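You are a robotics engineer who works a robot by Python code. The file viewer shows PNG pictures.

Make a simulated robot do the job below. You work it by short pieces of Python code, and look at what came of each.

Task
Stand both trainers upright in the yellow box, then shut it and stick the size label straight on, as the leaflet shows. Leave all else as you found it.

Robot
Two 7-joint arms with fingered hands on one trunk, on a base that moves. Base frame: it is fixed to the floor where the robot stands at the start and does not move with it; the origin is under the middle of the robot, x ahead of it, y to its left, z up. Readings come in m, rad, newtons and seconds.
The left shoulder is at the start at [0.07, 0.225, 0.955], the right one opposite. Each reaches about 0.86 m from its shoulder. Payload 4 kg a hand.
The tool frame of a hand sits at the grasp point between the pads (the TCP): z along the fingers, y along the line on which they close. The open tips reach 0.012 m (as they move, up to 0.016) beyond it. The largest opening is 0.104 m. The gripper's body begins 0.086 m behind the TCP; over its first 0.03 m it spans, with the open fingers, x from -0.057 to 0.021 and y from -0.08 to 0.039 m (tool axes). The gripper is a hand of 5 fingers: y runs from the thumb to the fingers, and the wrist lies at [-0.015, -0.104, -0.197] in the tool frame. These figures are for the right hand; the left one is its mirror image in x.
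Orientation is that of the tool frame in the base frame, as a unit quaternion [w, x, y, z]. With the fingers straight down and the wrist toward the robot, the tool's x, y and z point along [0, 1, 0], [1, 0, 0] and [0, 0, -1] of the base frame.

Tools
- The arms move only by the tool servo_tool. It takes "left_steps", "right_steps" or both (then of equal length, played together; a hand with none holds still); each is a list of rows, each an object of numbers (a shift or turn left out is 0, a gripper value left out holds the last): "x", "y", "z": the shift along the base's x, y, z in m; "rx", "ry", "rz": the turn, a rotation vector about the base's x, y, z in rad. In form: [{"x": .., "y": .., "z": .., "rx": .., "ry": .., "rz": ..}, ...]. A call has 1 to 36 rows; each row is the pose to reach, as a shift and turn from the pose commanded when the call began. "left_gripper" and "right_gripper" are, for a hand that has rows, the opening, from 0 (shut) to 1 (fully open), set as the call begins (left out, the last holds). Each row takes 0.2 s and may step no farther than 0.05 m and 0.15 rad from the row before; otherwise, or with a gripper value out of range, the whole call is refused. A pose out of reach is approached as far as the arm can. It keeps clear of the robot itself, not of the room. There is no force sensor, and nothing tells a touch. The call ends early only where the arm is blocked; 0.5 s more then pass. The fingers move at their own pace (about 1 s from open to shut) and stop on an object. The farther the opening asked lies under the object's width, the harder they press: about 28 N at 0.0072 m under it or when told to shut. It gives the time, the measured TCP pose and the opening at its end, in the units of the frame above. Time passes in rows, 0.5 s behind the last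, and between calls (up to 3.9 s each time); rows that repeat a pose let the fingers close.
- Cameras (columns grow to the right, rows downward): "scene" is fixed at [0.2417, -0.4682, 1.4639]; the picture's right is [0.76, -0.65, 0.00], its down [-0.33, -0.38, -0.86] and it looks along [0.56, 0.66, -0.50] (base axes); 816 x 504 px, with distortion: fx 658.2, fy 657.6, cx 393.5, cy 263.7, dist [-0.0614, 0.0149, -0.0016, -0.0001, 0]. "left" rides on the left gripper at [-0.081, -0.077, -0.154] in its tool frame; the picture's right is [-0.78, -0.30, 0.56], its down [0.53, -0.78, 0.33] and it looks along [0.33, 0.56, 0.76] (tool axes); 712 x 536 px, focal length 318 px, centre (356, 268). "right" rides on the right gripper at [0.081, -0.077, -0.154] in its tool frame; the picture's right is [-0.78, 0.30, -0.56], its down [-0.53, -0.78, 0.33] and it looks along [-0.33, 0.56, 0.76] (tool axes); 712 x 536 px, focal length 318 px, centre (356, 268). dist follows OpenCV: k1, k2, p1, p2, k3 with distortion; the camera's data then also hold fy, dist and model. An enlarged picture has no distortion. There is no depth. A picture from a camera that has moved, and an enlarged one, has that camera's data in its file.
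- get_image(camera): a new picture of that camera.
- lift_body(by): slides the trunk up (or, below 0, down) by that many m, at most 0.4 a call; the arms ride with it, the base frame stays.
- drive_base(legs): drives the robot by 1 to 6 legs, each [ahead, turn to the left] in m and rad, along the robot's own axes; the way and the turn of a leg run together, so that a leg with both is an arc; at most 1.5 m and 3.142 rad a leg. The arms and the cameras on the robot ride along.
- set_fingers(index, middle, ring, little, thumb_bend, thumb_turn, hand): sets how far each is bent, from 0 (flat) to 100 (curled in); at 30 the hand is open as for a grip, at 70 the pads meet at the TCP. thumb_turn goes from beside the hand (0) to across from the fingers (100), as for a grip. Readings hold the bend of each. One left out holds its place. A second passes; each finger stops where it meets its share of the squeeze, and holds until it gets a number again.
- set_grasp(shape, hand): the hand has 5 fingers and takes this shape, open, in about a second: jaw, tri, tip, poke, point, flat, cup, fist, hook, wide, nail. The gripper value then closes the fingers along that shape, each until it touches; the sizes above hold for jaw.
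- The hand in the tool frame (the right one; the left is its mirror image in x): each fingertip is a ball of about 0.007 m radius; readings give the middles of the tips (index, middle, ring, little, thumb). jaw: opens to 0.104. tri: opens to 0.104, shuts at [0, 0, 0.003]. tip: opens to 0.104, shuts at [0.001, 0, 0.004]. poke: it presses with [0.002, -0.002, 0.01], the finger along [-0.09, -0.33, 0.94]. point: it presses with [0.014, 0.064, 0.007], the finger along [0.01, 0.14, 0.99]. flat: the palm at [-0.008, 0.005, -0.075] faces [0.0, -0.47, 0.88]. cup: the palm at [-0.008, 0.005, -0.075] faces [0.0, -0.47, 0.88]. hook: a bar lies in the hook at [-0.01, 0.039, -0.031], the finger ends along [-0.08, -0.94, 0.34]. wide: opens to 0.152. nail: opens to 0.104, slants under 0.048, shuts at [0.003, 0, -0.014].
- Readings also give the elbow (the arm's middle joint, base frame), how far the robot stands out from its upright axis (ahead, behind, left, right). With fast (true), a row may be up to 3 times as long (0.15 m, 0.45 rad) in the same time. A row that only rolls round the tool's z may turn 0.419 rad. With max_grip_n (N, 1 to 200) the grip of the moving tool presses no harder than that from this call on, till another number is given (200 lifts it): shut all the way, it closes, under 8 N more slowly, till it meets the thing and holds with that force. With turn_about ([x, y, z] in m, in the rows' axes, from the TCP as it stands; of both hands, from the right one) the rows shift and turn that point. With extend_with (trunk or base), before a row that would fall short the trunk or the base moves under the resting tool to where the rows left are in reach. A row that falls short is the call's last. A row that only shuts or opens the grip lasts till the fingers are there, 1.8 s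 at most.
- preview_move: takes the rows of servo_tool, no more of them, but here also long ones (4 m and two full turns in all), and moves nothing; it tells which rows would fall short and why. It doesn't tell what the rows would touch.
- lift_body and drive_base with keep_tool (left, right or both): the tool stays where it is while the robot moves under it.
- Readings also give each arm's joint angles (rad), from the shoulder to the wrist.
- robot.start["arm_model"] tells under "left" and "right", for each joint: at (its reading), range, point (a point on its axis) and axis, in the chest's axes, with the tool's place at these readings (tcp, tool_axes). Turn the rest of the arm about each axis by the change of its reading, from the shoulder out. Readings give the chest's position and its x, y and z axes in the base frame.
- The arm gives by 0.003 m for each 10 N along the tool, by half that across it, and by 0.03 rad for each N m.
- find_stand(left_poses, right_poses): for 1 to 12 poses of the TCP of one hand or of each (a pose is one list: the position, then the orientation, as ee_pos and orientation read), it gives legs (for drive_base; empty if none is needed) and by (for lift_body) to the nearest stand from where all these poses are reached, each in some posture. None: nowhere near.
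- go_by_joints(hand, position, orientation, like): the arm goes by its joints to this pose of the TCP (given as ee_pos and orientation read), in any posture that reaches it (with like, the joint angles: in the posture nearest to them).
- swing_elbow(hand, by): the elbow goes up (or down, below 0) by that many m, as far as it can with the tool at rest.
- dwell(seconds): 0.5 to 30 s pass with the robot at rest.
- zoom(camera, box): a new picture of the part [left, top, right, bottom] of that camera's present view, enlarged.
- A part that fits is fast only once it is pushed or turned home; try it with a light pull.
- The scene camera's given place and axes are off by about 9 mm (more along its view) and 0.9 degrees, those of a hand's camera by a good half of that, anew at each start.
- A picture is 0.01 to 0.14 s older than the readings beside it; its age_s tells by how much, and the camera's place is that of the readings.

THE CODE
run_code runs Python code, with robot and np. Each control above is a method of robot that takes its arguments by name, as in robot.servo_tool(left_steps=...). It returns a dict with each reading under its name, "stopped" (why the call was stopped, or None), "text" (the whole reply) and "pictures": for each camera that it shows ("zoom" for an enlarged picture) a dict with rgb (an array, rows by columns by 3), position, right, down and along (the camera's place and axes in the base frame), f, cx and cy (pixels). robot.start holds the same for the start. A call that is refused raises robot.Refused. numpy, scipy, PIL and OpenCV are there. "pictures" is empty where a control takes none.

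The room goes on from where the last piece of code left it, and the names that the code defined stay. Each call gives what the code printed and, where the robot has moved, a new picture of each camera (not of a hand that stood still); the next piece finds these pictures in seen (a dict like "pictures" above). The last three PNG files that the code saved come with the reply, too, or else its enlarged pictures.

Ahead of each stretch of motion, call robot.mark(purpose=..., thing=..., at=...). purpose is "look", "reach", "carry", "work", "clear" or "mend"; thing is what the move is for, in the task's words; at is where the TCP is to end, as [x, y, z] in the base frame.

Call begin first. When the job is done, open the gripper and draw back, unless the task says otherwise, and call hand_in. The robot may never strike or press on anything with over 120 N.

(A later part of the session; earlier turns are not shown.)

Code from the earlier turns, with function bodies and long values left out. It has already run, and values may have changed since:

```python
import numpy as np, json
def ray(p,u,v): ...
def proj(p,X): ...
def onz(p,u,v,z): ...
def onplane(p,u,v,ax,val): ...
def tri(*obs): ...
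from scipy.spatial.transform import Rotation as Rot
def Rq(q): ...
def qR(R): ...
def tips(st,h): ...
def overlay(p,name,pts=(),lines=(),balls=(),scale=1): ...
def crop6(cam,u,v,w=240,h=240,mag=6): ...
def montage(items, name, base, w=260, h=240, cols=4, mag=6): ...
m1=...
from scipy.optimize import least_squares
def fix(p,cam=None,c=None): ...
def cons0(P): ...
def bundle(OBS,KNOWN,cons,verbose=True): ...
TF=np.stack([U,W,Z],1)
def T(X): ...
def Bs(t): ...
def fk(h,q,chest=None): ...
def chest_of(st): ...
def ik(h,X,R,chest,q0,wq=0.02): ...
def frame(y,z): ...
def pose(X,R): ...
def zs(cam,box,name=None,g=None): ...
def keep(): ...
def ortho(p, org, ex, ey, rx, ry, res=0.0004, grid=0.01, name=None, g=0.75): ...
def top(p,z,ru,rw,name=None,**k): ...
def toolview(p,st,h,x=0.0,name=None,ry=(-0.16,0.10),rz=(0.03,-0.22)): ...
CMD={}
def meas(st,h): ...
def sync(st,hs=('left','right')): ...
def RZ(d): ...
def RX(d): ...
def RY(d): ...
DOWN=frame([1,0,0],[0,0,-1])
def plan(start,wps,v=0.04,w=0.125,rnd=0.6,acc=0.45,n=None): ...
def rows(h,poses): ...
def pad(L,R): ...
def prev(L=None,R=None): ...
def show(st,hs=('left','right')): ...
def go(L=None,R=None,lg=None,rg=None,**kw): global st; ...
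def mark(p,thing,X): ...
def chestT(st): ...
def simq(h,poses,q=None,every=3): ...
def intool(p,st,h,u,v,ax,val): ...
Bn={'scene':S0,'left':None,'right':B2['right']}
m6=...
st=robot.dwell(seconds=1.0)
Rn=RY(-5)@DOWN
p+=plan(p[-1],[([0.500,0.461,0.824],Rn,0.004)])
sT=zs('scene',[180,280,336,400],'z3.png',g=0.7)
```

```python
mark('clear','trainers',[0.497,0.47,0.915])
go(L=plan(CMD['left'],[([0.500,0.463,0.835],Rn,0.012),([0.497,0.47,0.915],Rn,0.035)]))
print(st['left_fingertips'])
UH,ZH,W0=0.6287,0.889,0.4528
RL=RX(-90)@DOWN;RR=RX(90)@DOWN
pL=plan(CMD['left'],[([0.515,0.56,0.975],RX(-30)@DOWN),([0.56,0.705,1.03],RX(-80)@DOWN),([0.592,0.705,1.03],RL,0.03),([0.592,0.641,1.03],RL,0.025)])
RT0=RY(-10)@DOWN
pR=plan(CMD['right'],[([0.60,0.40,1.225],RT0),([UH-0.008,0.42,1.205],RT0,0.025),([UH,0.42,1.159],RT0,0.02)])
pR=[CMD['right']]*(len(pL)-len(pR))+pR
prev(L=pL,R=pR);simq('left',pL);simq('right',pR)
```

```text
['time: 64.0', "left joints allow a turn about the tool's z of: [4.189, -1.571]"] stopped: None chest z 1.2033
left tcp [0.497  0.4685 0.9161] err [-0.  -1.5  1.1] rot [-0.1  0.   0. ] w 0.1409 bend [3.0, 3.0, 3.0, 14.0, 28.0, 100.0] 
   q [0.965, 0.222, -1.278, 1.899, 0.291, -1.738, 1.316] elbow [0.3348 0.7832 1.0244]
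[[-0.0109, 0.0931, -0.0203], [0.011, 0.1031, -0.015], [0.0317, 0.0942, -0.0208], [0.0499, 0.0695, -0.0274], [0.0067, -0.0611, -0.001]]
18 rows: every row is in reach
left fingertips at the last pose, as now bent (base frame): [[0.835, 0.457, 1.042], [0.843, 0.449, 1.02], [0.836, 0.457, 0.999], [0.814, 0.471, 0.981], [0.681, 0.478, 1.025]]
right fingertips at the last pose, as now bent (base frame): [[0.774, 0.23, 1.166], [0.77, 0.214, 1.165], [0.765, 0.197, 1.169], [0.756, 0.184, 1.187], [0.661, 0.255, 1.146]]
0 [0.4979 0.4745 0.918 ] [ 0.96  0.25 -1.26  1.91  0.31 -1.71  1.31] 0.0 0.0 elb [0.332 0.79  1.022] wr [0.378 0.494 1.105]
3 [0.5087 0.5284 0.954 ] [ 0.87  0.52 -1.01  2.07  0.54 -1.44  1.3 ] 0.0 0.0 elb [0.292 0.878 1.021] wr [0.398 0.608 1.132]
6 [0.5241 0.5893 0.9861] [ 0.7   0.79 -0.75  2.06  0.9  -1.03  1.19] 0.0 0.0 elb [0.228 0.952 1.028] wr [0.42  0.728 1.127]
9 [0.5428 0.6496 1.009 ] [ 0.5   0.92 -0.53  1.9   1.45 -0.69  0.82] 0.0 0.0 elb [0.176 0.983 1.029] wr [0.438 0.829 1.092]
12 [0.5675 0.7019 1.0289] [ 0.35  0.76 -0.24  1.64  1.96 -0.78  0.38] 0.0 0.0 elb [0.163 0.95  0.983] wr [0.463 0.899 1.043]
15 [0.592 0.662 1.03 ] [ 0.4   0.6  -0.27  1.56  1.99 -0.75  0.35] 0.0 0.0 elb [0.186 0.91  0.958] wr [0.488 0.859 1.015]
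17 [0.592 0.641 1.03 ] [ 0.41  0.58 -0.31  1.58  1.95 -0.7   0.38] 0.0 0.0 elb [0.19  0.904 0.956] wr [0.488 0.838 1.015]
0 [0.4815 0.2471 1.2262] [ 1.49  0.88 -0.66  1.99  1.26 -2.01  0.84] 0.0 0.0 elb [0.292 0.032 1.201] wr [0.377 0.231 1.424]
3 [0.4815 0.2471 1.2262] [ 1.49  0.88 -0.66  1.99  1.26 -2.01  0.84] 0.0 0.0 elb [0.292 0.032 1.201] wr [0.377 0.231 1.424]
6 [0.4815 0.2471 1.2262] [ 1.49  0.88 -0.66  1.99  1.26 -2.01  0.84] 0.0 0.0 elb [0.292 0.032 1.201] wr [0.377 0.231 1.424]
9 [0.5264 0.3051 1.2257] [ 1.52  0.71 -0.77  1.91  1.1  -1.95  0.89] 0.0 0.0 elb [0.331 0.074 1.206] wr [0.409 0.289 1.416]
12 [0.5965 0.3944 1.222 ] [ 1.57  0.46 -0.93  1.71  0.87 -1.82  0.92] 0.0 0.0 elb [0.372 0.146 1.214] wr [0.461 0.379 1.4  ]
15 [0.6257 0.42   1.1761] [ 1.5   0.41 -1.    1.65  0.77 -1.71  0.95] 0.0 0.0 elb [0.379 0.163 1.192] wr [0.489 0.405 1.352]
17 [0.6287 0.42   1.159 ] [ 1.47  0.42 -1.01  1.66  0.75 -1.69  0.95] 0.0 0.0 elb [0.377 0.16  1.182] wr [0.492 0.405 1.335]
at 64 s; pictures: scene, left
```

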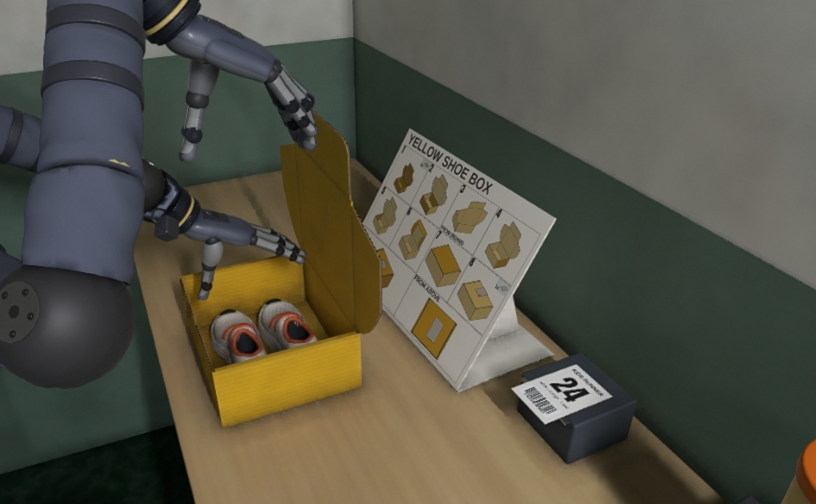

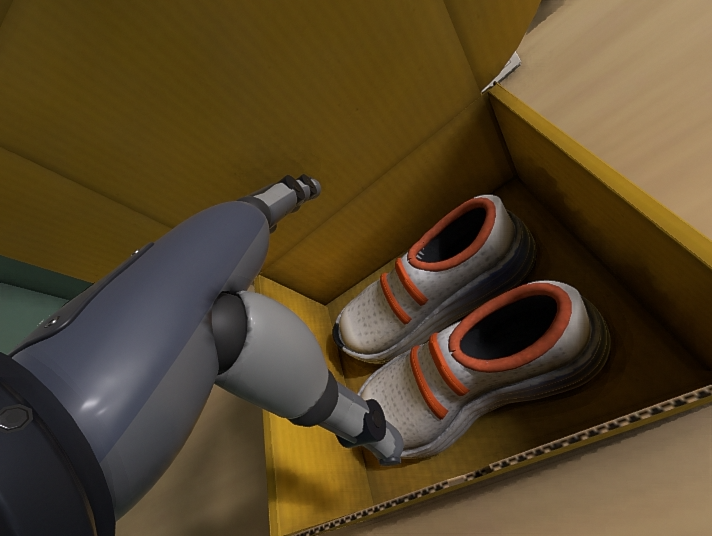

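```python
pL=plan(CMD['left'],[([0.497,0.56,0.975],RX(-30)@DOWN),([0.515,0.70,1.025],RX(-75)@DOWN),([0.592,0.712,1.03],RL,0.035),([0.592,0.641,1.03],RL,0.025)])
pR=plan(CMD['right'],[([0.60,0.40,1.225],RT0),([UH-0.008,0.42,1.205],RT0,0.025),([UH,0.42,1.159],RT0,0.02)])
pR=[CMD['right']]*4+plan(CMD['right'],[([0.60,0.40,1.225],RT0),([UH-0.008,0.42,1.205],RT0,0.025),([UH,0.42,1.159],RT0,0.02)],n=len(pL)-4)
for X,R in pL: print((X+R@[0.011,0.11,-0.015]).round(3),end=' ')
mark('reach','lid flaps of the yellow box',[UH,0.42,1.159])
go(L=pL,R=pR,lg=0.92,rg=0.45,max_grip_n=200)
print(st['left_fingertips'],st['right_fingertips'])
z1=zs('scene',[200,20,420,300],'z1.png',g=0.7)
```

```text
[0.605 0.486 0.942] [0.606 0.502 0.949] [0.606 0.524 0.959] [0.607 0.546 0.969] [0.607 0.568 0.978] [0.609 0.591 0.986] [0.612 0.613 0.992] [0.614 0.636 0.997] [0.617 0.658 1.003] [0.62  0.68  1.008] [0.624 0.701 1.014] [0.638 0.716 1.018] [0.667 0.722 1.019] [0.694 0.72  1.019] [0.702 0.702 1.019] [0.702 0.678 1.019] [0.702 0.662 1.019] [0.702 0.656 1.019] ['time: 68.1', "left joints allow a turn about the tool's z of: [1.745, -2.618]", "right joints allow a turn about the tool's z of: [1.92, -2.269]"] stopped: None chest z 1.2036
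left tcp [0.5927 0.6404 1.0312] err [ 0.7 -0.6  1.2] rot [-0.1 -0.2  0.1] w 0.0951 bend [33.0, 33.0, 33.0, 35.0, 33.0, 98.0] 
   q [0.45, 0.672, -0.426, 1.593, 2.086, -0.607, 0.314] elbow [0.1917 0.9256 0.9742]
right tcp [0.6285 0.4226 1.1582] err [-0.2  2.6 -0.8] rot [0.  0.2 0.1] w 0.0468 bend [52.0, 52.0, 52.0, 52.0, 52.0, 100.0] 
   q [1.587, 0.471, -1.185, 1.66, 0.871, -1.593, 1.051] elbow [0.3717 0.1453 1.2136]
[[-0.0059, 0.0553, 0.004], [0.0108, 0.0549, 0.0042], [0.0266, 0.0547, 0.0004], [0.0429, 0.0535, -0.0185], [0.0, -0.0564, 0.0028]] [[0.0069, 0.0296, 0.0042], [-0.0117, 0.0316, 0.004], [-0.0268, 0.0307, 0.0007], [-0.0434, 0.0337, -0.0123], [0.0007, -0.0315, 0.003]]
at 68 s; pictures: scene, right, left, z1.png
```

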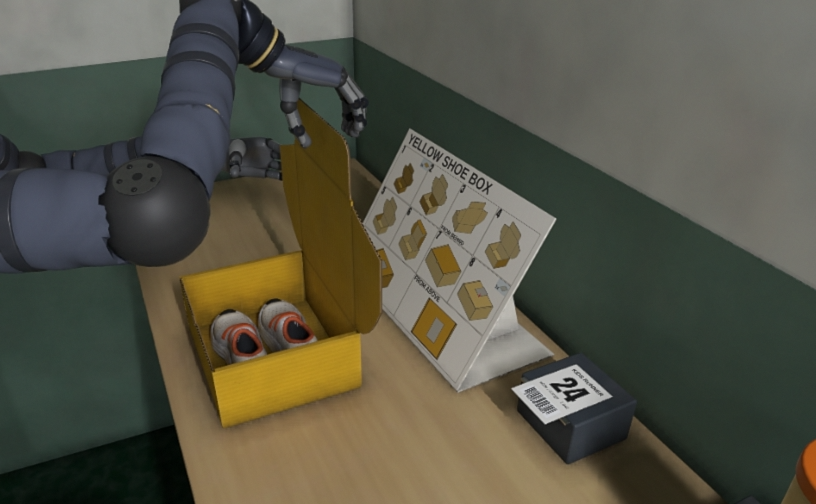

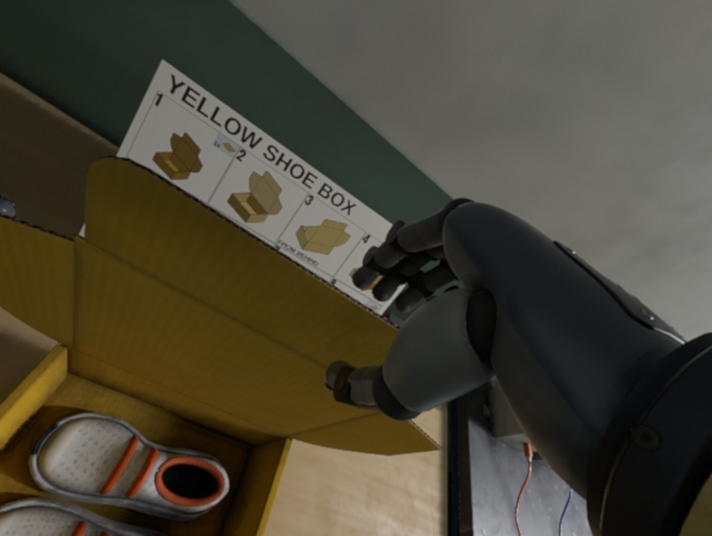

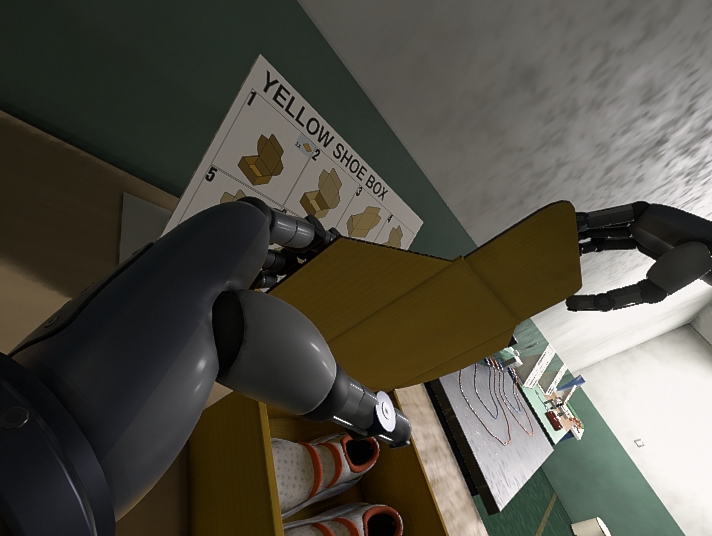

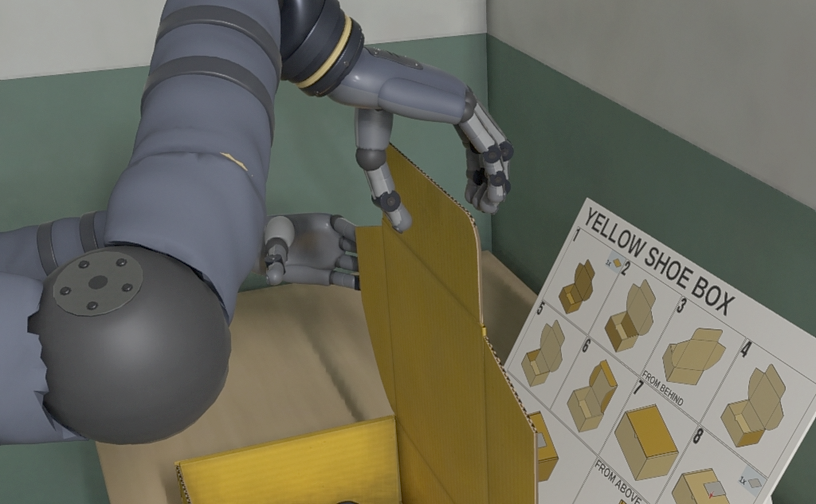

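```python
LL,TK=0.207,0.079
DUST=[(0,0.001),(0.016,0.005),(0.031,0.012),(0.047,0.025),(0.062,0.041),(0.077,0.062),(0.092,0.089),(0.092,0.167),(0,0.201)]
BOX=dict(du=0.,dw=0.,yaw=0.)
def bx(X,B=None):
    B=B or BOX;c=np.array([0.523,W0,0]);return (np.array(X,float)-c)@RZ(B['yaw']).T+c+[B['du'],B['dw'],0]
def lidax(al):
    a=np.radians(al);return np.array([-np.sin(a),0,np.cos(a)]),np.array([np.cos(a),0,np.sin(a)])  # along lid, outer normal
def lidpt(al,h,w,off=0.,B=None):
    t,n=lidax(al);return bx(np.array([UH,w,ZH])+h*t+off*n,B)
def dustpt(al,be,side,d,h,off=0.,B=None):
    t,n=lidax(al);b=np.radians(be);s=np.array([0,side,0.])
    return bx(np.array([UH,W0+side*0.1222,ZH])+h*t+d*(np.cos(b)*s-np.sin(b)*n)+off*(np.cos(b)*n+np.sin(b)*s),B)
def tuckpt(al,ga,e,w,off=0.,B=None):
    t,n=lidax(al);t2,n2=lidax(al+ga);return bx(np.array([UH,w,ZH])+LL*t+e*t2+off*n2,B)
def boxlines(al,bl,br,ga,B=None):
    Ls=[[bx(p,B) for p in [(0.4157,0.319,0.886),(0.631,0.3185,0.886),(0.631,0.587,0.886),(0.4157,0.587,0.886),(0.4157,0.319,0.886),(0.4157,0.319,0.782),(0.631,0.3185,0.782),(0.631,0.3185,0.886)]]]
    Ls.append([lidpt(al,h,W0+s*0.1222,B=B) for h,s in[(0,1),(LL,1),(LL,-1),(0,-1)]])
    for s,b in((1,bl),(-1,br)): Ls.append([dustpt(al,b,s,d,h,B=B) for d,h in DUST])
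    Ls.append([tuckpt(al,ga,e,W0+w,B=B) for e,w in[(0,.117),(TK-.02,.117),(TK-.006,.111),(TK,.097),(TK,-.097),(TK-.006,-.111),(TK-.02,-.117),(0,-.117)]])
    return [np.array(L)@TF.T for L in Ls]
def ov(p,name,al,bl,br,ga,B=None,g=0.7):
    q=fix(p);q['rgb']=np.clip((p['rgb']/255.)**g*255,0,255).astype(np.uint8);overlay(q,name,lines=boxlines(al,bl,br,ga,B))
mark('work','tuck flap of the yellow box',[UH,0.42,1.159])
go(R=[CMD['right']],rg=0.008,max_grip_n=14);print(st['right_fingertips'])
z1=zs('scene',[200,20,420,300]);ov(z1,'z1.png',0,0,0,0)
z2=zs('left',[250,150,712,500]);ov(z2,'z2.png',0,0,0,0)
z3=zs('left',[520,190,680,320],'z3.png',g=0.6)
```

```text
['time: 70.4', "right joints allow a turn about the tool's z of: [1.92, -2.269]"] stopped: None chest z 1.2037
right tcp [0.6281 0.4221 1.1585] err [-0.6  2.1 -0.5] rot [-0.   0.3  0.2] w 0.0 bend [70.0, 71.0, 71.0, 71.0, 68.0, 100.0] 
   q [1.587, 0.473, -1.185, 1.66, 0.873, -1.593, 1.047] elbow [0.3732 0.1445 1.2176]
[[0.0069, 0.0025, 0.004], [-0.011, 0.0027, 0.002], [-0.0285, 0.0022, 0.0007], [-0.0433, 0.0038, -0.0112], [-0.0001, -0.0113, 0.0026]]
at 70 s; pictures: scene, right, z1.png, z2.png, z3.png
```

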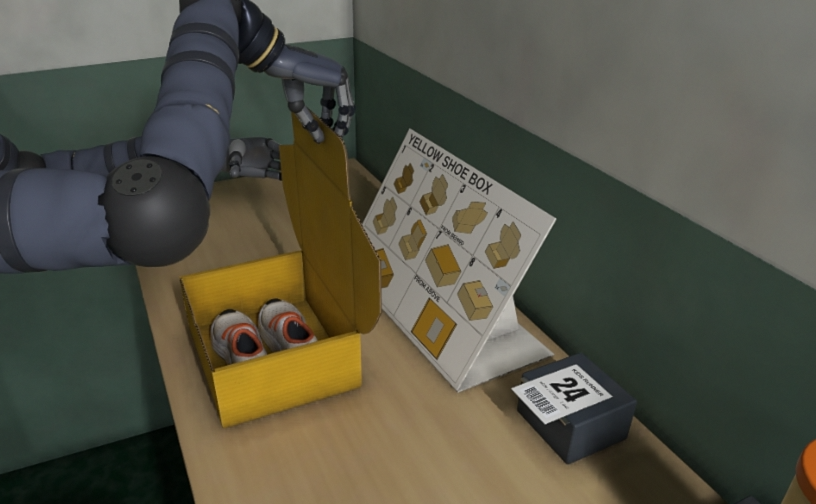

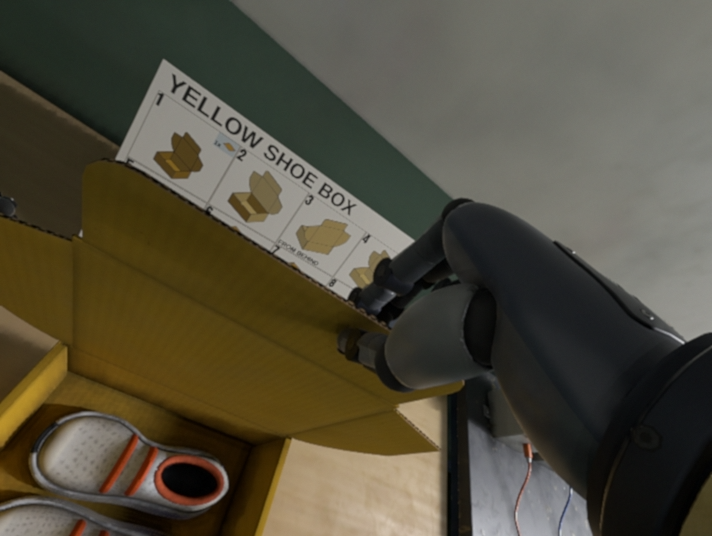

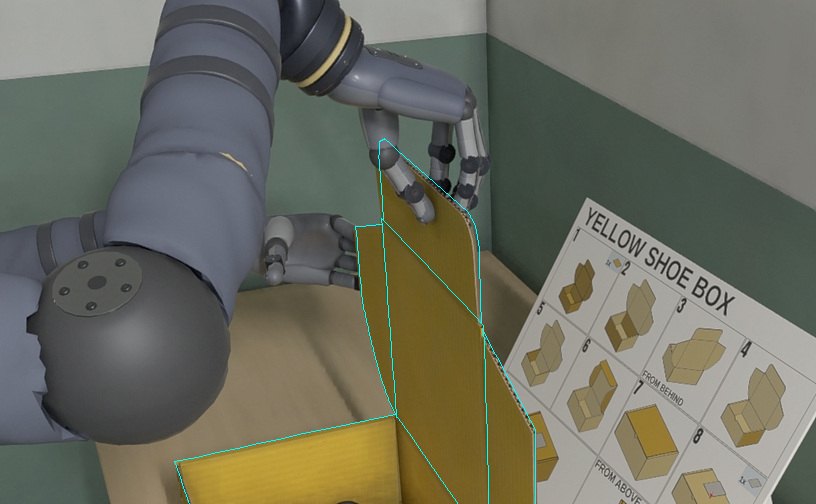

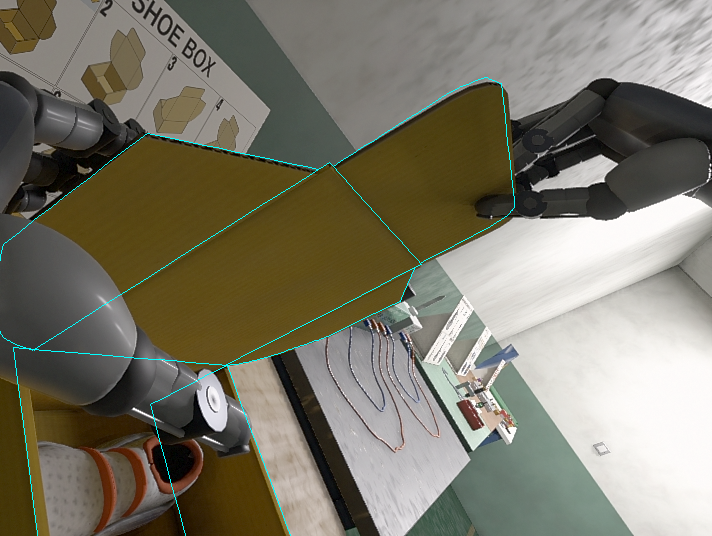

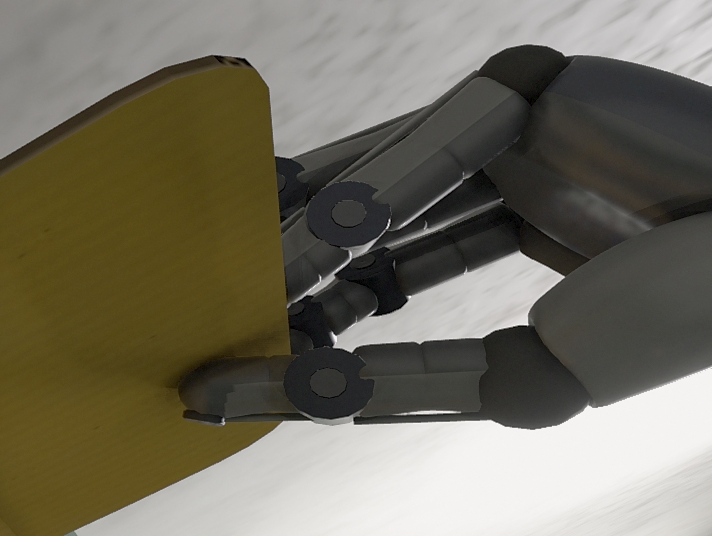

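```python
PIN=np.array([0,-0.0044,0.003]);EP=0.0587
def tuckpose(al,ga,pitch,e=EP,w=0.42):
    R=RY(-pitch)@DOWN;return tuckpt(al,ga,e,w)-R@PIN,R
wp=[tuckpose(0,g,pt) for g,pt in[(10,22),(20,33),(30,42),(40,50),(52,58)]]
p=plan(CMD['right'],wp,w=0.10,rnd=0.3)
wp2=[tuckpose(0,g,pt) for g,pt in[(65,66),(78,73),(90,80),(102,86)]]
prev(R=p+plan(p[-1],wp2,w=0.1,rnd=0.3))
mark('work','tuck flap of the yellow box',wp2[-1][0])
go(R=p);print(st['right_fingertips'])
z1=zs('scene',[200,20,420,300]);ov(z1,'z1.png',0,0,0,52)
z2=zs('left',[250,150,712,500]);ov(z2,'z2.png',0,0,0,52)
```

```text
19 rows: every row is in reach
right fingertips at the last pose, as now bent (base frame): [[0.665, 0.262, 1.089], [0.658, 0.245, 1.091], [0.652, 0.228, 1.09], [0.636, 0.218, 1.093], [0.661, 0.255, 1.077]]
['time: 73.1', "right joints allow a turn about the tool's z of: [1.396, -1.745]"] stopped: None chest z 1.2017
right tcp [0.58   0.4206 1.1414] err [-2.3  0.6  3.9] rot [-0.1 -0.5  0.3] w 0.0 bend [70.0, 71.0, 71.0, 71.0, 67.0, 100.0] 
   q [1.363, 0.651, -1.52, 2.229, -0.271, -1.571, 1.529] elbow [0.3408 0.0947 1.1478]
[[0.0057, 0.0018, 0.0042], [-0.0102, 0.0027, 0.0034], [-0.0278, 0.0034, 0.0014], [-0.0423, 0.0063, -0.0123], [0.0004, -0.0089, 0.0029]]
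at 73 s; pictures: scene, right, z1.png, z2.png
```

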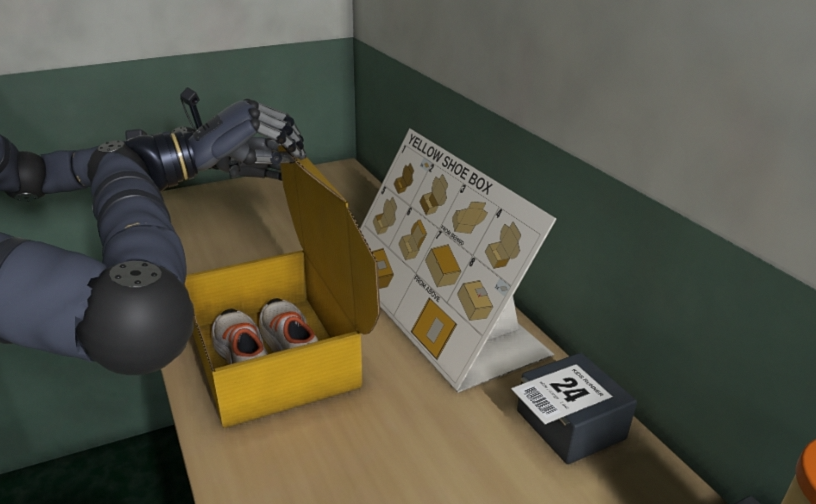

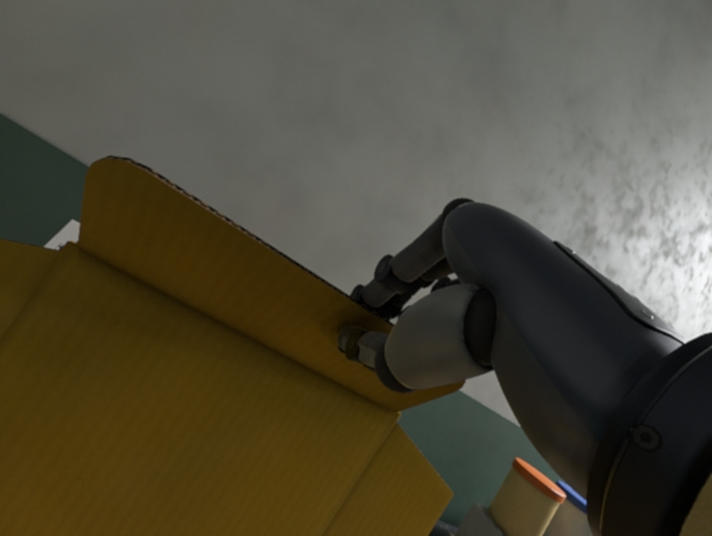

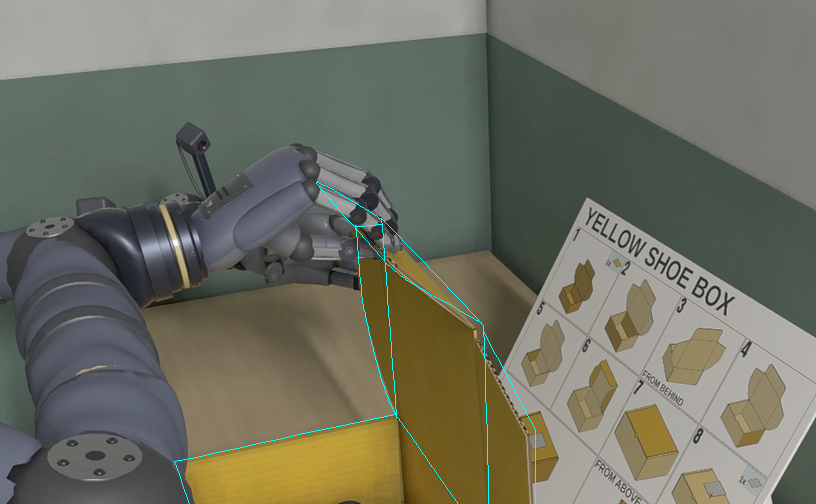

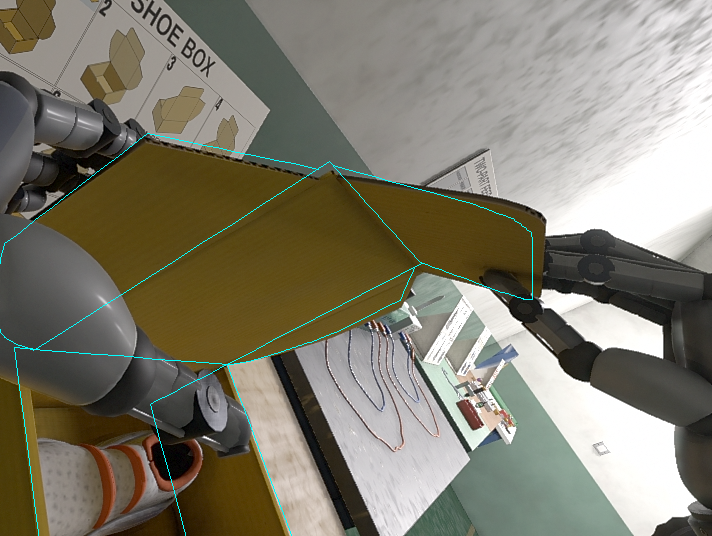

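```python
wp2=[tuckpose(0,g,pt) for g,pt in[(65,67),(78,75),(90,82),(104,88)]]
p=plan(CMD['right'],wp2,w=0.1,rnd=0.3)
mark('work','tuck flap of the yellow box',wp2[-1][0])
go(R=p);print(st['right_fingertips'])
z1=zs('scene',[200,80,420,360]);ov(z1,'z1.png',0,0,0,104)
z2=zs('left',[250,150,712,500]);ov(z2,'z2.png',0,0,0,104)
```

```text
['time: 74.9', "right joints allow a turn about the tool's z of: [2.443, -3.665]"] stopped: None chest z 1.205
right tcp [0.567  0.422  1.0878] err [-1.9  2.   1.5] rot [ 0.  -0.5  0.4] w 0.0 bend [70.0, 71.0, 71.0, 72.0, 67.0, 100.0] 
   q [1.148, 0.586, -1.808, 1.96, -1.14, -1.672, 1.84] elbow [0.3298 0.1101 1.0825]
[[0.0057, 0.0018, 0.0042], [-0.0102, 0.0027, 0.0034], [-0.0266, 0.002, 0.0005], [-0.042, 0.0025, -0.0132], [0.0012, -0.0107, 0.0033]]
at 75 s; pictures: scene, right, z1.png, z2.png
```

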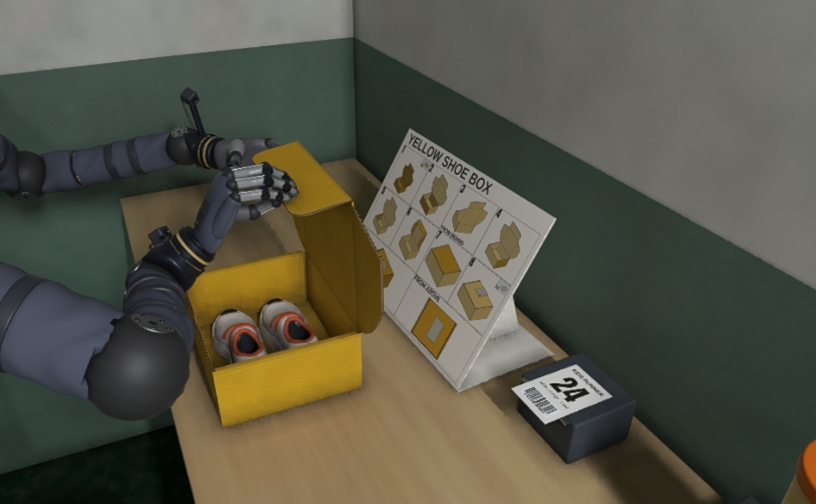

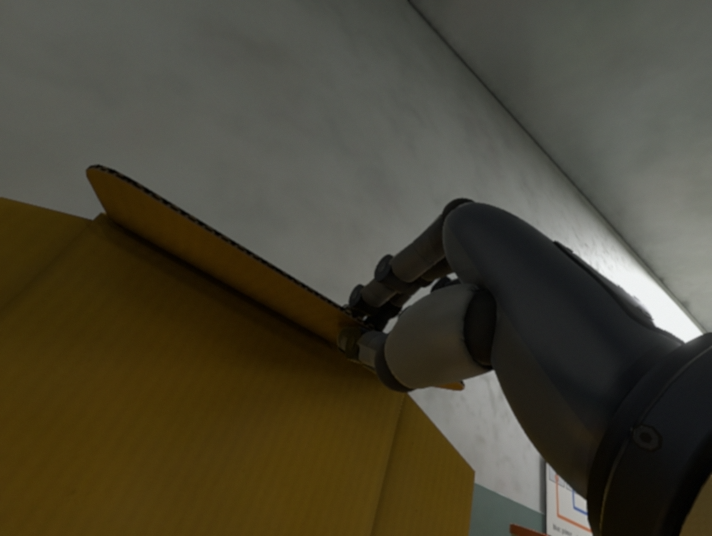

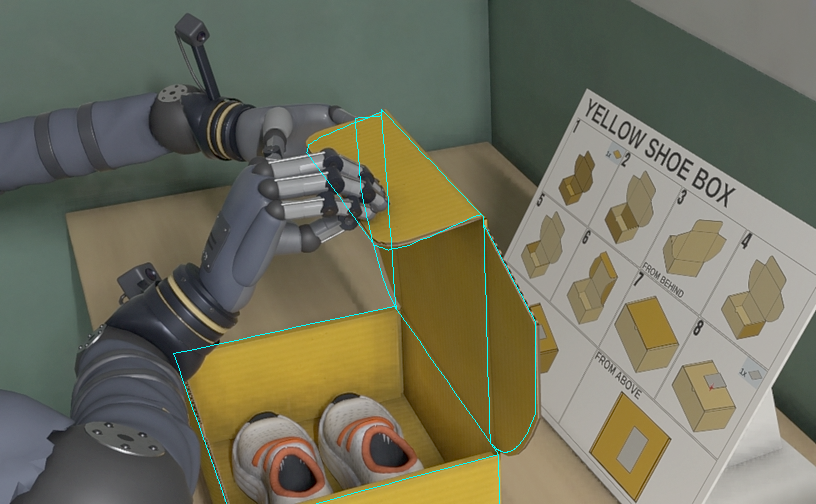

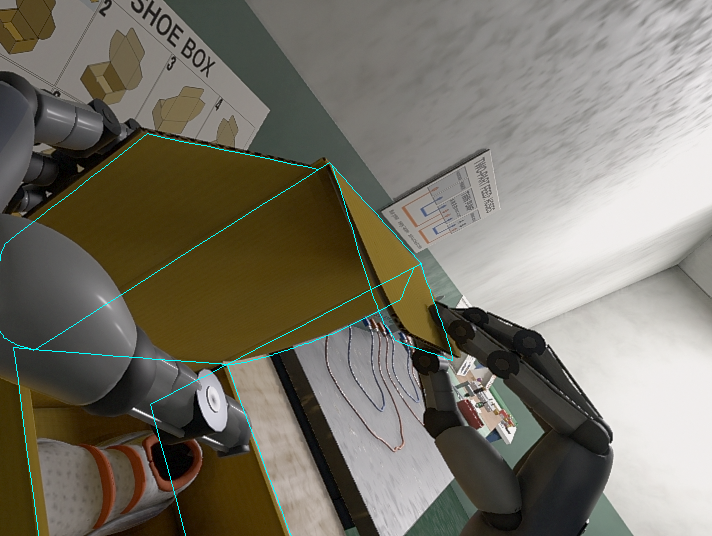

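```python
TIPL=np.array([0.0108,0.0549,0.0042]);TIPR=np.array([-0.0108,0.0549,0.0042])
def dustpose(al,be,side,d,h,R=None,off=0.0085):
    R=(RL if side>0 else RR) if R is None else R
    return dustpt(al,be,side,d,h,off)-R@(TIPL if side>0 else TIPR),R
wp=[dustpose(0,b,1,d,0.13) for b,d in[(0,0.062),(15,0.062),(30,0.061),(45,0.06),(60,0.059),(75,0.058),(88,0.057),(97,0.056)]]
p=plan(CMD['left'],wp,v=0.014,rnd=0.3)
prev(L=p)
mark('work','left side flap of the yellow box',wp[-1][0])
go(L=p);print(st['left_fingertips'])
z1=zs('scene',[200,80,420,360]);ov(z1,'z1.png',0,97,0,101)
z2=zs('left',[150,50,712,500]);ov(z2,'z2.png',0,97,0,101)
z3=zs('right',[0,130,500,536]);ov(z3,'z3.png',0,97,0,101)
```

```text
11 rows: every row is in reach
left fingertips at the last pose, as now bent (base frame): [[0.704, 0.405, 1.037], [0.704, 0.405, 1.02], [0.705, 0.409, 1.004], [0.709, 0.427, 0.988], [0.597, 0.435, 1.031]]
['time: 77.6', "left joints allow a turn about the tool's z of: [3.142, -3.142]"] stopped: None chest z 1.2036
left tcp [0.5163 0.5834 1.0307] err [-0.9  2.6  0.9] rot [ 0.1 -0.2  0.5] w 0.0963 bend [33.0, 34.0, 33.0, 35.0, 33.0, 98.0] 
   q [0.332, 0.787, -0.572, 1.93, 1.913, -0.305, 0.52] elbow [0.1548 0.9533 0.9797]
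[[-0.0059, 0.0553, 0.004], [0.0109, 0.0541, 0.0038], [0.0266, 0.0547, 0.0004], [0.0429, 0.0535, -0.0185], [0.0, -0.0564, 0.0028]]
at 78 s; pictures: scene, left, z1.png, z2.png, z3.png
```

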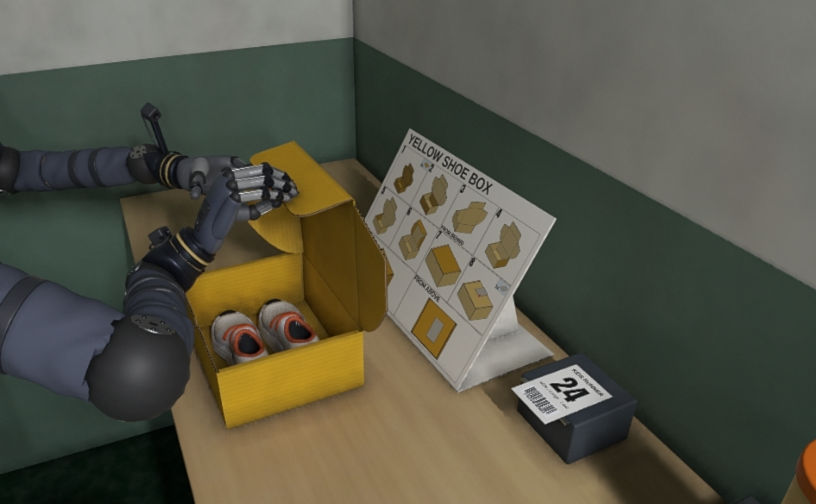

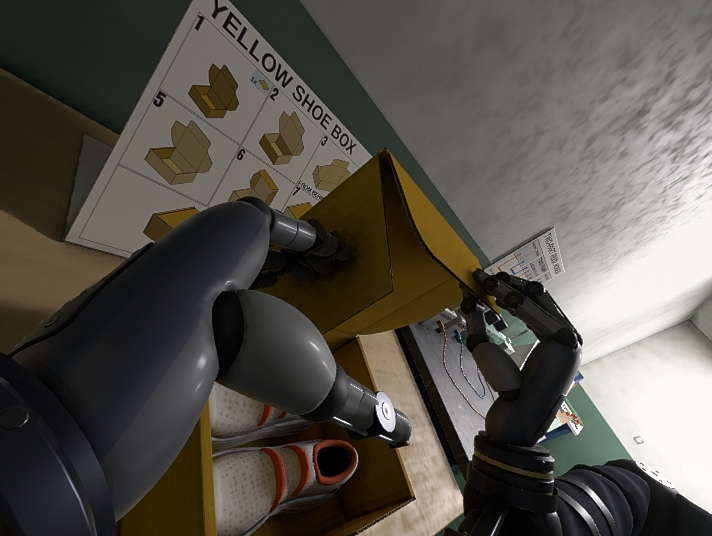

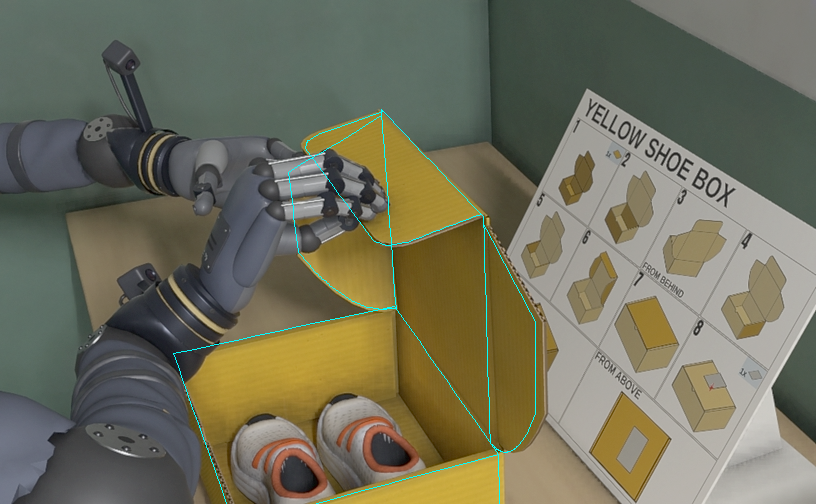

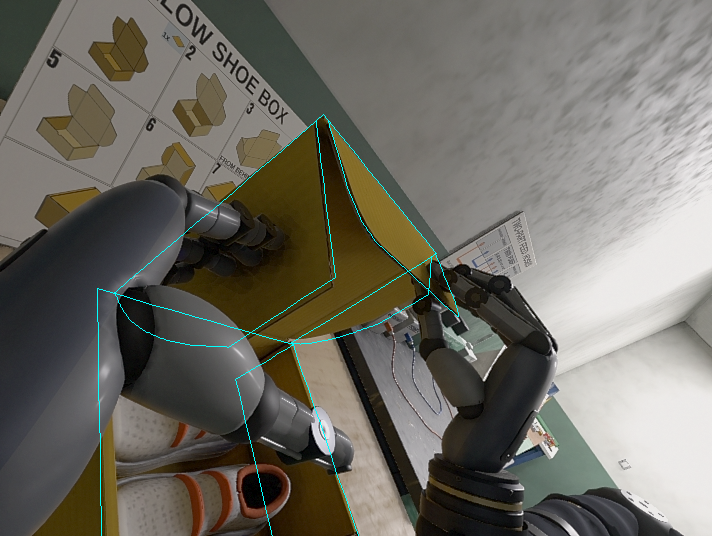

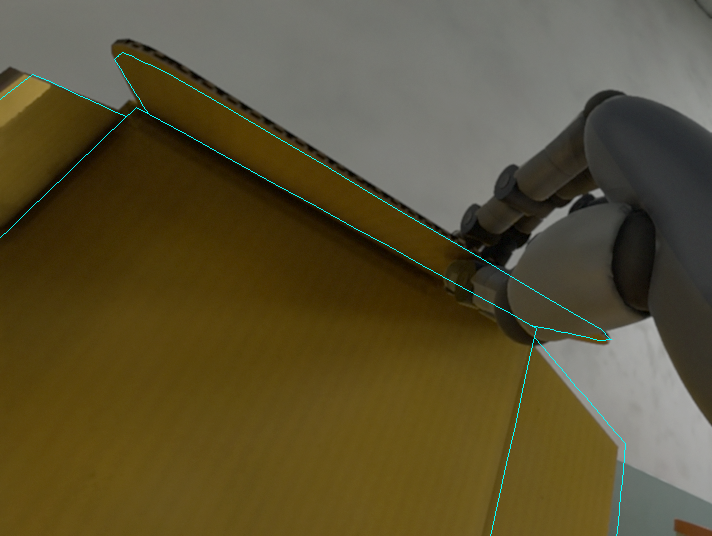

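```python
from scipy.spatial import cKDTree
def handsph(h,op):
    k=1-op;S=[]
    L=lambda a,b:np.array(a)*(1-k)+np.array(b)*k
    for x,dz,sc in[(0.006,0,1),(-0.011,0,1),(-0.028,-0.003,1),(-0.043,-0.017,0.95)]:
        ch=[np.array([0.028,-0.076]),L((0.058,-0.042+dz*0.3),(0.031,-0.034+dz*0.3)),L((0.063,-0.018+dz*0.7),(0.019,-0.013+dz*0.7)),L((0.059,0.004+dz),(0.007,0.004+dz))]
        rs=[0.011,0.0105,0.009,0.0072]
        for i in range(3):
            for t in(0,0.33,0.66): p=ch[i]*(1-t)+ch[i+1]*t;S.append((x,*p,rs[i]*(1-t)+rs[i+1]*t))
        S.append((x,*ch[3],rs[3]))
    ch=[np.array([-0.033,-0.088]),L((-0.044,-0.05),(-0.034,-0.046)),L((-0.053,-0.017),(-0.02,-0.014)),L((-0.06,0.002),(-0.008,0.003))];rs=[0.016,0.012,0.010,0.0075]
    for i in range(3):
        for t in(0,0.33,0.66): p=ch[i]*(1-t)+ch[i+1]*t;S.append((0,*p,rs[i]*(1-t)+rs[i+1]*t))
    S.append((0,*ch[3],rs[3]))
    for t in np.linspace(0,1,5):
        for x in(-0.04,-0.025,-0.01,0.004): S.append((x,0.016-0.061*t,-0.084-0.032*t,0.015+0.004*t))
    for t in np.linspace(0,1,5): S.append((-0.015,-0.058-0.046*t,-0.136-0.061*t,0.034+0.012*t))
    S.append((0.081,-0.077,-0.154,0.022));S.append((0.045,-0.075,-0.156,0.012))
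    S=np.array(S)
    if h=='left': S[:,0]*=-1
    return S
def boxcloud(al,bl,br,ga,B=None):
    C={}
    g=lambda a,b,s=0.004:np.linspace(a,b,int(abs(b-a)/s)+2)
    walls=[(u,w,z) for u in g(0.4157,0.631) for w in(0.319,0.325,0.33,0.576,0.581,0.587) for z in g(0.782,0.886,0.008)]+[(u,w,z) for w in g(0.319,0.587) for u in(0.417,0.63) for z in g(0.782,0.886,0.008)]
    C['walls']=bx(walls,B)
    C['lid']=np.array([lidpt(al,h,w,B=B) for h in g(0,LL,0.006) for w in g(W0-.122,W0+.122,0.006)])
    dd=np.array(DUST)
    for n,s,b in(('dustL',1,bl),('dustR',-1,br)):
        C[n]=np.array([dustpt(al,b,s,d,h,B=B) for d in g(0,0.092,0.005) for h in g(np.interp(d,dd[:7,0],dd[:7,1]),0.201-d*0.37,0.005)])
    C['tuck']=np.array([tuckpt(al,ga,e,w,B=B) for e in g(0,TK,0.005) for w in g(W0-.117,W0+.117,0.005)])
    return C
ENV={'table':np.array([(u,w,0.782) for u in np.arange(0.351,0.97,0.01) for w in np.arange(-0.08,1.18,0.01)]),
     'leaflet':np.array([(0.76+0.149*t,w,0.782+0.263*t) for t in np.linspace(0,1,40) for w in np.arange(0.245,0.68,0.008)]),
     'dispenser':np.array([(u,w,z) for u in np.arange(0.82,0.93,0.005) for w in np.arange(0.054,0.175,0.005) for z in np.arange(0.785,0.856,0.01)])}
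ENVT={k:cKDTree(v) for k,v in ENV.items()}
def clear(h,poses,op,cloud,env=True,arm=True,verbose=True):
    Tr={k:cKDTree(v) for k,v in cloud.items()}
    if env: Tr.update(ENVT)
    q=np.array(st[h+'_joint angles']);out=[]
    for i,(X,R) in enumerate(poses):
        S=handsph(h,op[i] if np.ndim(op) else op);Pw=X+S[:,:3]@R.T;r=S[:,3]
        if arm:
            q,e,er,pts=ik(h,X,R,chestT(st),q)
            fa=pts[5]+np.linspace(0.1,1,8)[:,None]*(pts[3]-pts[5]);Pw=np.vstack([Pw,fa]);r=np.concatenate([r,np.linspace(0.045,0.06,8)])
        d={k:t.query(Pw)[0]-r-(0.0015 if k in cloud else 0) for k,t in Tr.items()}
        out.append({k:(round(float(v.min())*1000),int(v.argmin())) for k,v in d.items() if v.min()<0.025})
        if verbose: print(i,X.round(3),out[-1],(q.round(2),round(e,3)) if arm and (i%3==0 or e>0.002) else '')
    return out
m7=montage([('scene',216,373),('scene',362,332),('scene',179,280),('scene',226,428)],'z1.png',Bn)
```

```text
at 78 s; pictures: z1.png
```

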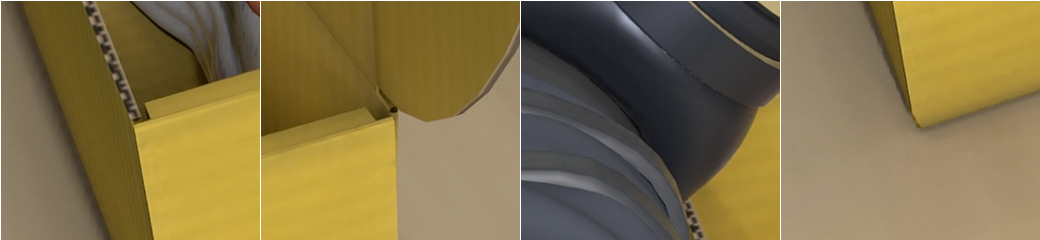

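```python
REF={'FRt':np.array([0.4155,0.3188,0.886]),'BRt':np.array([0.6309,0.318,0.886]),'FLt':np.array([0.4157,0.5872,0.886])}
def fitbox(obs):
    M={k:T(onz(fix(p),u,v,0.886)) for k,(p,u,v) in obs.items()}
    f=lambda x:np.concatenate([(bx(REF[k],dict(du=x[0],dw=x[1],yaw=x[2]))-M[k])[:2] for k in M])
    s=least_squares(f,[0,0,0]);print(M,s.x,s.fun);return dict(du=s.x[0],dw=s.x[1],yaw=s.x[2])
BOX=fitbox({'FRt':(m7[0],135,123),'BRt':(m7[1],394,118)})
Rp=CMD['right'][1];Xp=CMD['right'][0]
from scipy.spatial.transform import Slerp
def mid(Ra,Rb,t): return Slerp([0,1],Rot.from_matrix(np.array([Ra,Rb])))([t]).as_matrix()[0]
endR=dustpose(0,0,-1,0.062,0.13,off=0.018);print(endR[0])
wpR=[(Xp+[-0.01,0,0.004],Rp,0.006),(Xp+[-0.06,-0.01,0.012],Rp,0.025),([0.495,0.29,1.08],mid(Rp,RR,0.35)),([0.52,0.195,1.04],mid(Rp,RR,0.85)),([endR[0][0],0.19,1.03],RR,0.035),(endR[0],RR,0.025)]
pR=plan(CMD['right'],wpR)
prev(R=pR)
ops=np.clip(np.arange(1,len(pR)+1)*0.2,0,0.92)
o=clear('right',pR,ops,boxcloud(0,94,0,75))
```

```text
{'FRt': array([0.4198, 0.315 , 0.886 ]), 'BRt': array([0.6358, 0.3201, 0.886 ])} [ 0.0009 -0.0009  1.5689] [ 0.0003  0.     -0.0003 -0.    ]
[0.5977 0.2669 1.0298]
26 rows: every row is in reach
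right fingertips at the last pose, as now bent (base frame): [[0.649, 0.104, 1.035], [0.65, 0.103, 1.019], [0.649, 0.101, 1.002], [0.647, 0.087, 0.987], [0.637, 0.106, 1.03]]
0 [0.568 0.42  1.087] {'tuck': (-9, 6)} (array([ 1.15,  0.59, -1.81,  1.96, -1.13, -1.67,  1.84]), np.float64(0.0))
1 [0.564 0.42  1.088] {'tuck': (-6, 29)} 
2 [0.553 0.419 1.091] {'tuck': (4, 29)} 
3 [0.533 0.415 1.094] {'tuck': (22, 9)} (array([ 1.14,  0.63, -1.83,  2.09, -1.17, -1.72,  1.76]), np.float64(0.0))
4 [0.514 0.406 1.097] {} 
5 [0.507 0.39  1.095] {} 
6 [0.504 0.369 1.092] {} (array([ 1.14,  0.87, -1.85,  2.3 , -1.1 , -1.63,  1.98]), np.float64(0.0))
7 [0.502 0.349 1.089] {} 
8 [0.499 0.329 1.086] {} 
9 [0.497 0.308 1.083] {} (array([ 1.19,  1.25, -1.85,  2.4 , -1.01, -1.25,  2.46]), np.float64(0.0))
10 [0.496 0.29  1.079] {} 
11 [0.498 0.277 1.075] {} 
12 [0.501 0.266 1.07 ] {} (array([ 1.  ,  1.49, -1.56,  2.3 , -1.08, -0.77,  3.  ]), np.float64(0.0))
13 [0.504 0.255 1.065] {} 
14 [0.507 0.243 1.06 ] {} 
15 [0.51  0.232 1.056] {} (array([-0.29,  1.03,  0.14,  2.09, -0.97,  0.14,  3.  ]), np.float64(0.0))
16 [0.513 0.221 1.051] {} 
17 [0.516 0.209 1.046] {} 
18 [0.523 0.199 1.041] {} (array([-0.11,  1.02,  0.07,  1.78, -0.67,  0.58,  3.  ]), np.float64(0.0))
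19 [0.544 0.194 1.037] {} 
20 [0.573 0.192 1.033] {} 
21 [0.593 0.2   1.031] {} (array([ 0.53,  1.02, -0.57,  1.3 , -0.38,  0.86,  3.  ]), np.float64(0.0))
22 [0.598 0.221 1.03 ] {'dustR': (15, 9)} 
23 [0.598 0.245 1.03 ] {'dustR': (9, 29)} 
24 [0.598 0.261 1.03 ] {'dustR': (9, 39)} (array([ 0.58,  0.99, -0.69,  1.43, -0.36,  0.69,  3.  ]), np.float64(0.0))
25 [0.598 0.267 1.03 ] {'dustR': (9, 39)}
at 78 s; pictures: scene
```

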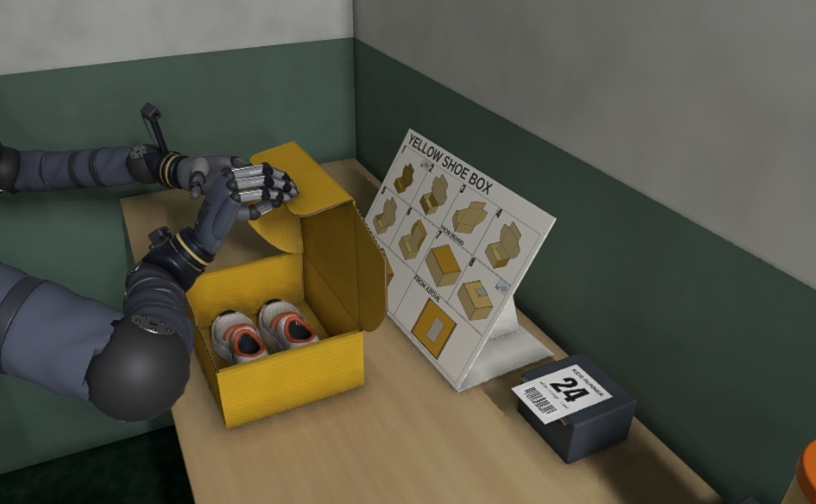

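```python
wpR=[(Xp+[-0.008,0,0.004],Rp,0.005),(Xp+[-0.06,-0.01,0.012],RY(-78)@DOWN,0.025),([0.49,0.30,1.08],RX(20)@RY(-35)@DOWN),([0.52,0.195,1.04],RX(62)@RY(-8)@DOWN),([endR[0][0],0.19,1.03],RR,0.035),(endR[0],RR,0.025)]
pR=plan(CMD['right'],wpR,w=0.14)
prev(R=pR)
ops=np.clip(np.arange(1,len(pR)+1)*0.2,0,0.92)
o=clear('right',pR,ops,boxcloud(0,94,0,75))
# distance between the two hands
SL=handsph('left',0.92);PLw=CMD['left'][0]+SL[:,:3]@CMD['left'][1].T
def hh(poses,op):
    o=[]
    for X,R in poses:
        S=handsph('right',op);Pw=X+S[:,:3]@R.T
        o.append(round(float((np.linalg.norm(Pw[:,None]-PLw[None],axis=2)-S[:,3][:,None]-SL[:,3][None]).min()),3))
    return o
print(hh(pR,0.92))
```

```text
25 rows: right hand would fall short: row 9, 10, 11, 12, 13, 14 (row 9: joint 4 at its end (1 is at the shoulder); short by 0.019 m and 0.14 rad; another posture of the arm reaches the last pose; with extend_with the robot looks for a place from which the rows are in reach)
right fingertips at the last pose, as now bent (base frame): [[0.649, 0.104, 1.035], [0.65, 0.103, 1.019], [0.649, 0.101, 1.002], [0.647, 0.087, 0.987], [0.637, 0.106, 1.03]]
0 [0.568 0.42  1.087] {'tuck': (-9, 6)} (array([ 1.15,  0.59, -1.8 ,  1.96, -1.13, -1.67,  1.84]), np.float64(0.0))
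1 [0.565 0.42  1.088] {'tuck': (-6, 39)} 
2 [0.555 0.419 1.091] {'tuck': (4, 29)} 
3 [0.535 0.415 1.094] {'tuck': (19, 9)} (array([ 1.15,  0.64, -1.8 ,  2.14, -1.06, -1.71,  1.72]), np.float64(0.0))
4 [0.515 0.407 1.097] {} 
5 [0.506 0.392 1.095] {} 
6 [0.503 0.374 1.092] {'tuck': (25, 19)} (array([ 1.18,  0.85, -1.7 ,  2.45, -0.68, -1.65,  1.74]), np.float64(0.0))
7 [0.499 0.355 1.089] {'tuck': (18, 19)} 
8 [0.496 0.337 1.086] {'tuck': (15, 9)} (array([ 1.22,  1.06, -1.57,  2.51, -0.31, -1.42,  1.84]), np.float64(0.011))
9 [0.493 0.318 1.083] {'tuck': (20, 9)} (array([ 1.23,  1.19, -1.45,  2.51, -0.05, -1.24,  1.83]), np.float64(0.014))
10 [0.492 0.3   1.079] {} (array([ 1.24,  1.32, -1.38,  2.51,  0.16, -1.08,  1.82]), np.float64(0.007))
11 [0.495 0.282 1.073] {} 
12 [0.5   0.265 1.067] {} (array([ 1.23,  1.52, -1.38,  2.39,  0.37, -0.63,  1.84]), np.float64(0.0))
13 [0.505 0.249 1.06 ] {} 
14 [0.51  0.232 1.054] {} 
15 [0.514 0.215 1.048] {} (array([ 1.19,  1.58, -1.43,  2.03,  2.13, -0.2 ,  0.35]), np.float64(0.0))
16 [0.522 0.2   1.042] {} 
17 [0.538 0.194 1.038] {} 
18 [0.559 0.192 1.035] {} (array([ 0.57,  1.3 , -0.78,  1.57,  2.86, -0.63, -0.24]), np.float64(0.0))
19 [0.58  0.192 1.032] {} 
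20 [0.594 0.199 1.03 ] {} 
21 [0.598 0.22  1.03 ] {'dustR': (15, 9)} (array([ 0.61,  1.03, -0.72,  1.33,  2.86, -0.8 , -0.19]), np.float64(0.0))
22 [0.598 0.245 1.03 ] {'dustR': (9, 29)} 
23 [0.598 0.261 1.03 ] {'dustR': (9, 39)} 
24 [0.598 0.267 1.03 ] {'dustR': (9, 39)} (array([ 0.61,  1.  , -0.75,  1.44,  2.83, -0.67, -0.18]), np.float64(0.0))
[0.064, 0.066, 0.073, 0.093, 0.118, 0.143, 0.169, 0.195, 0.218, 0.236, 0.253, 0.269, 0.286, 0.302, 0.32, 0.338, 0.354, 0.363, 0.368, 0.37, 0.362, 0.341, 0.317, 0.3, 0.295]
at 78 s; pictures: scene
```

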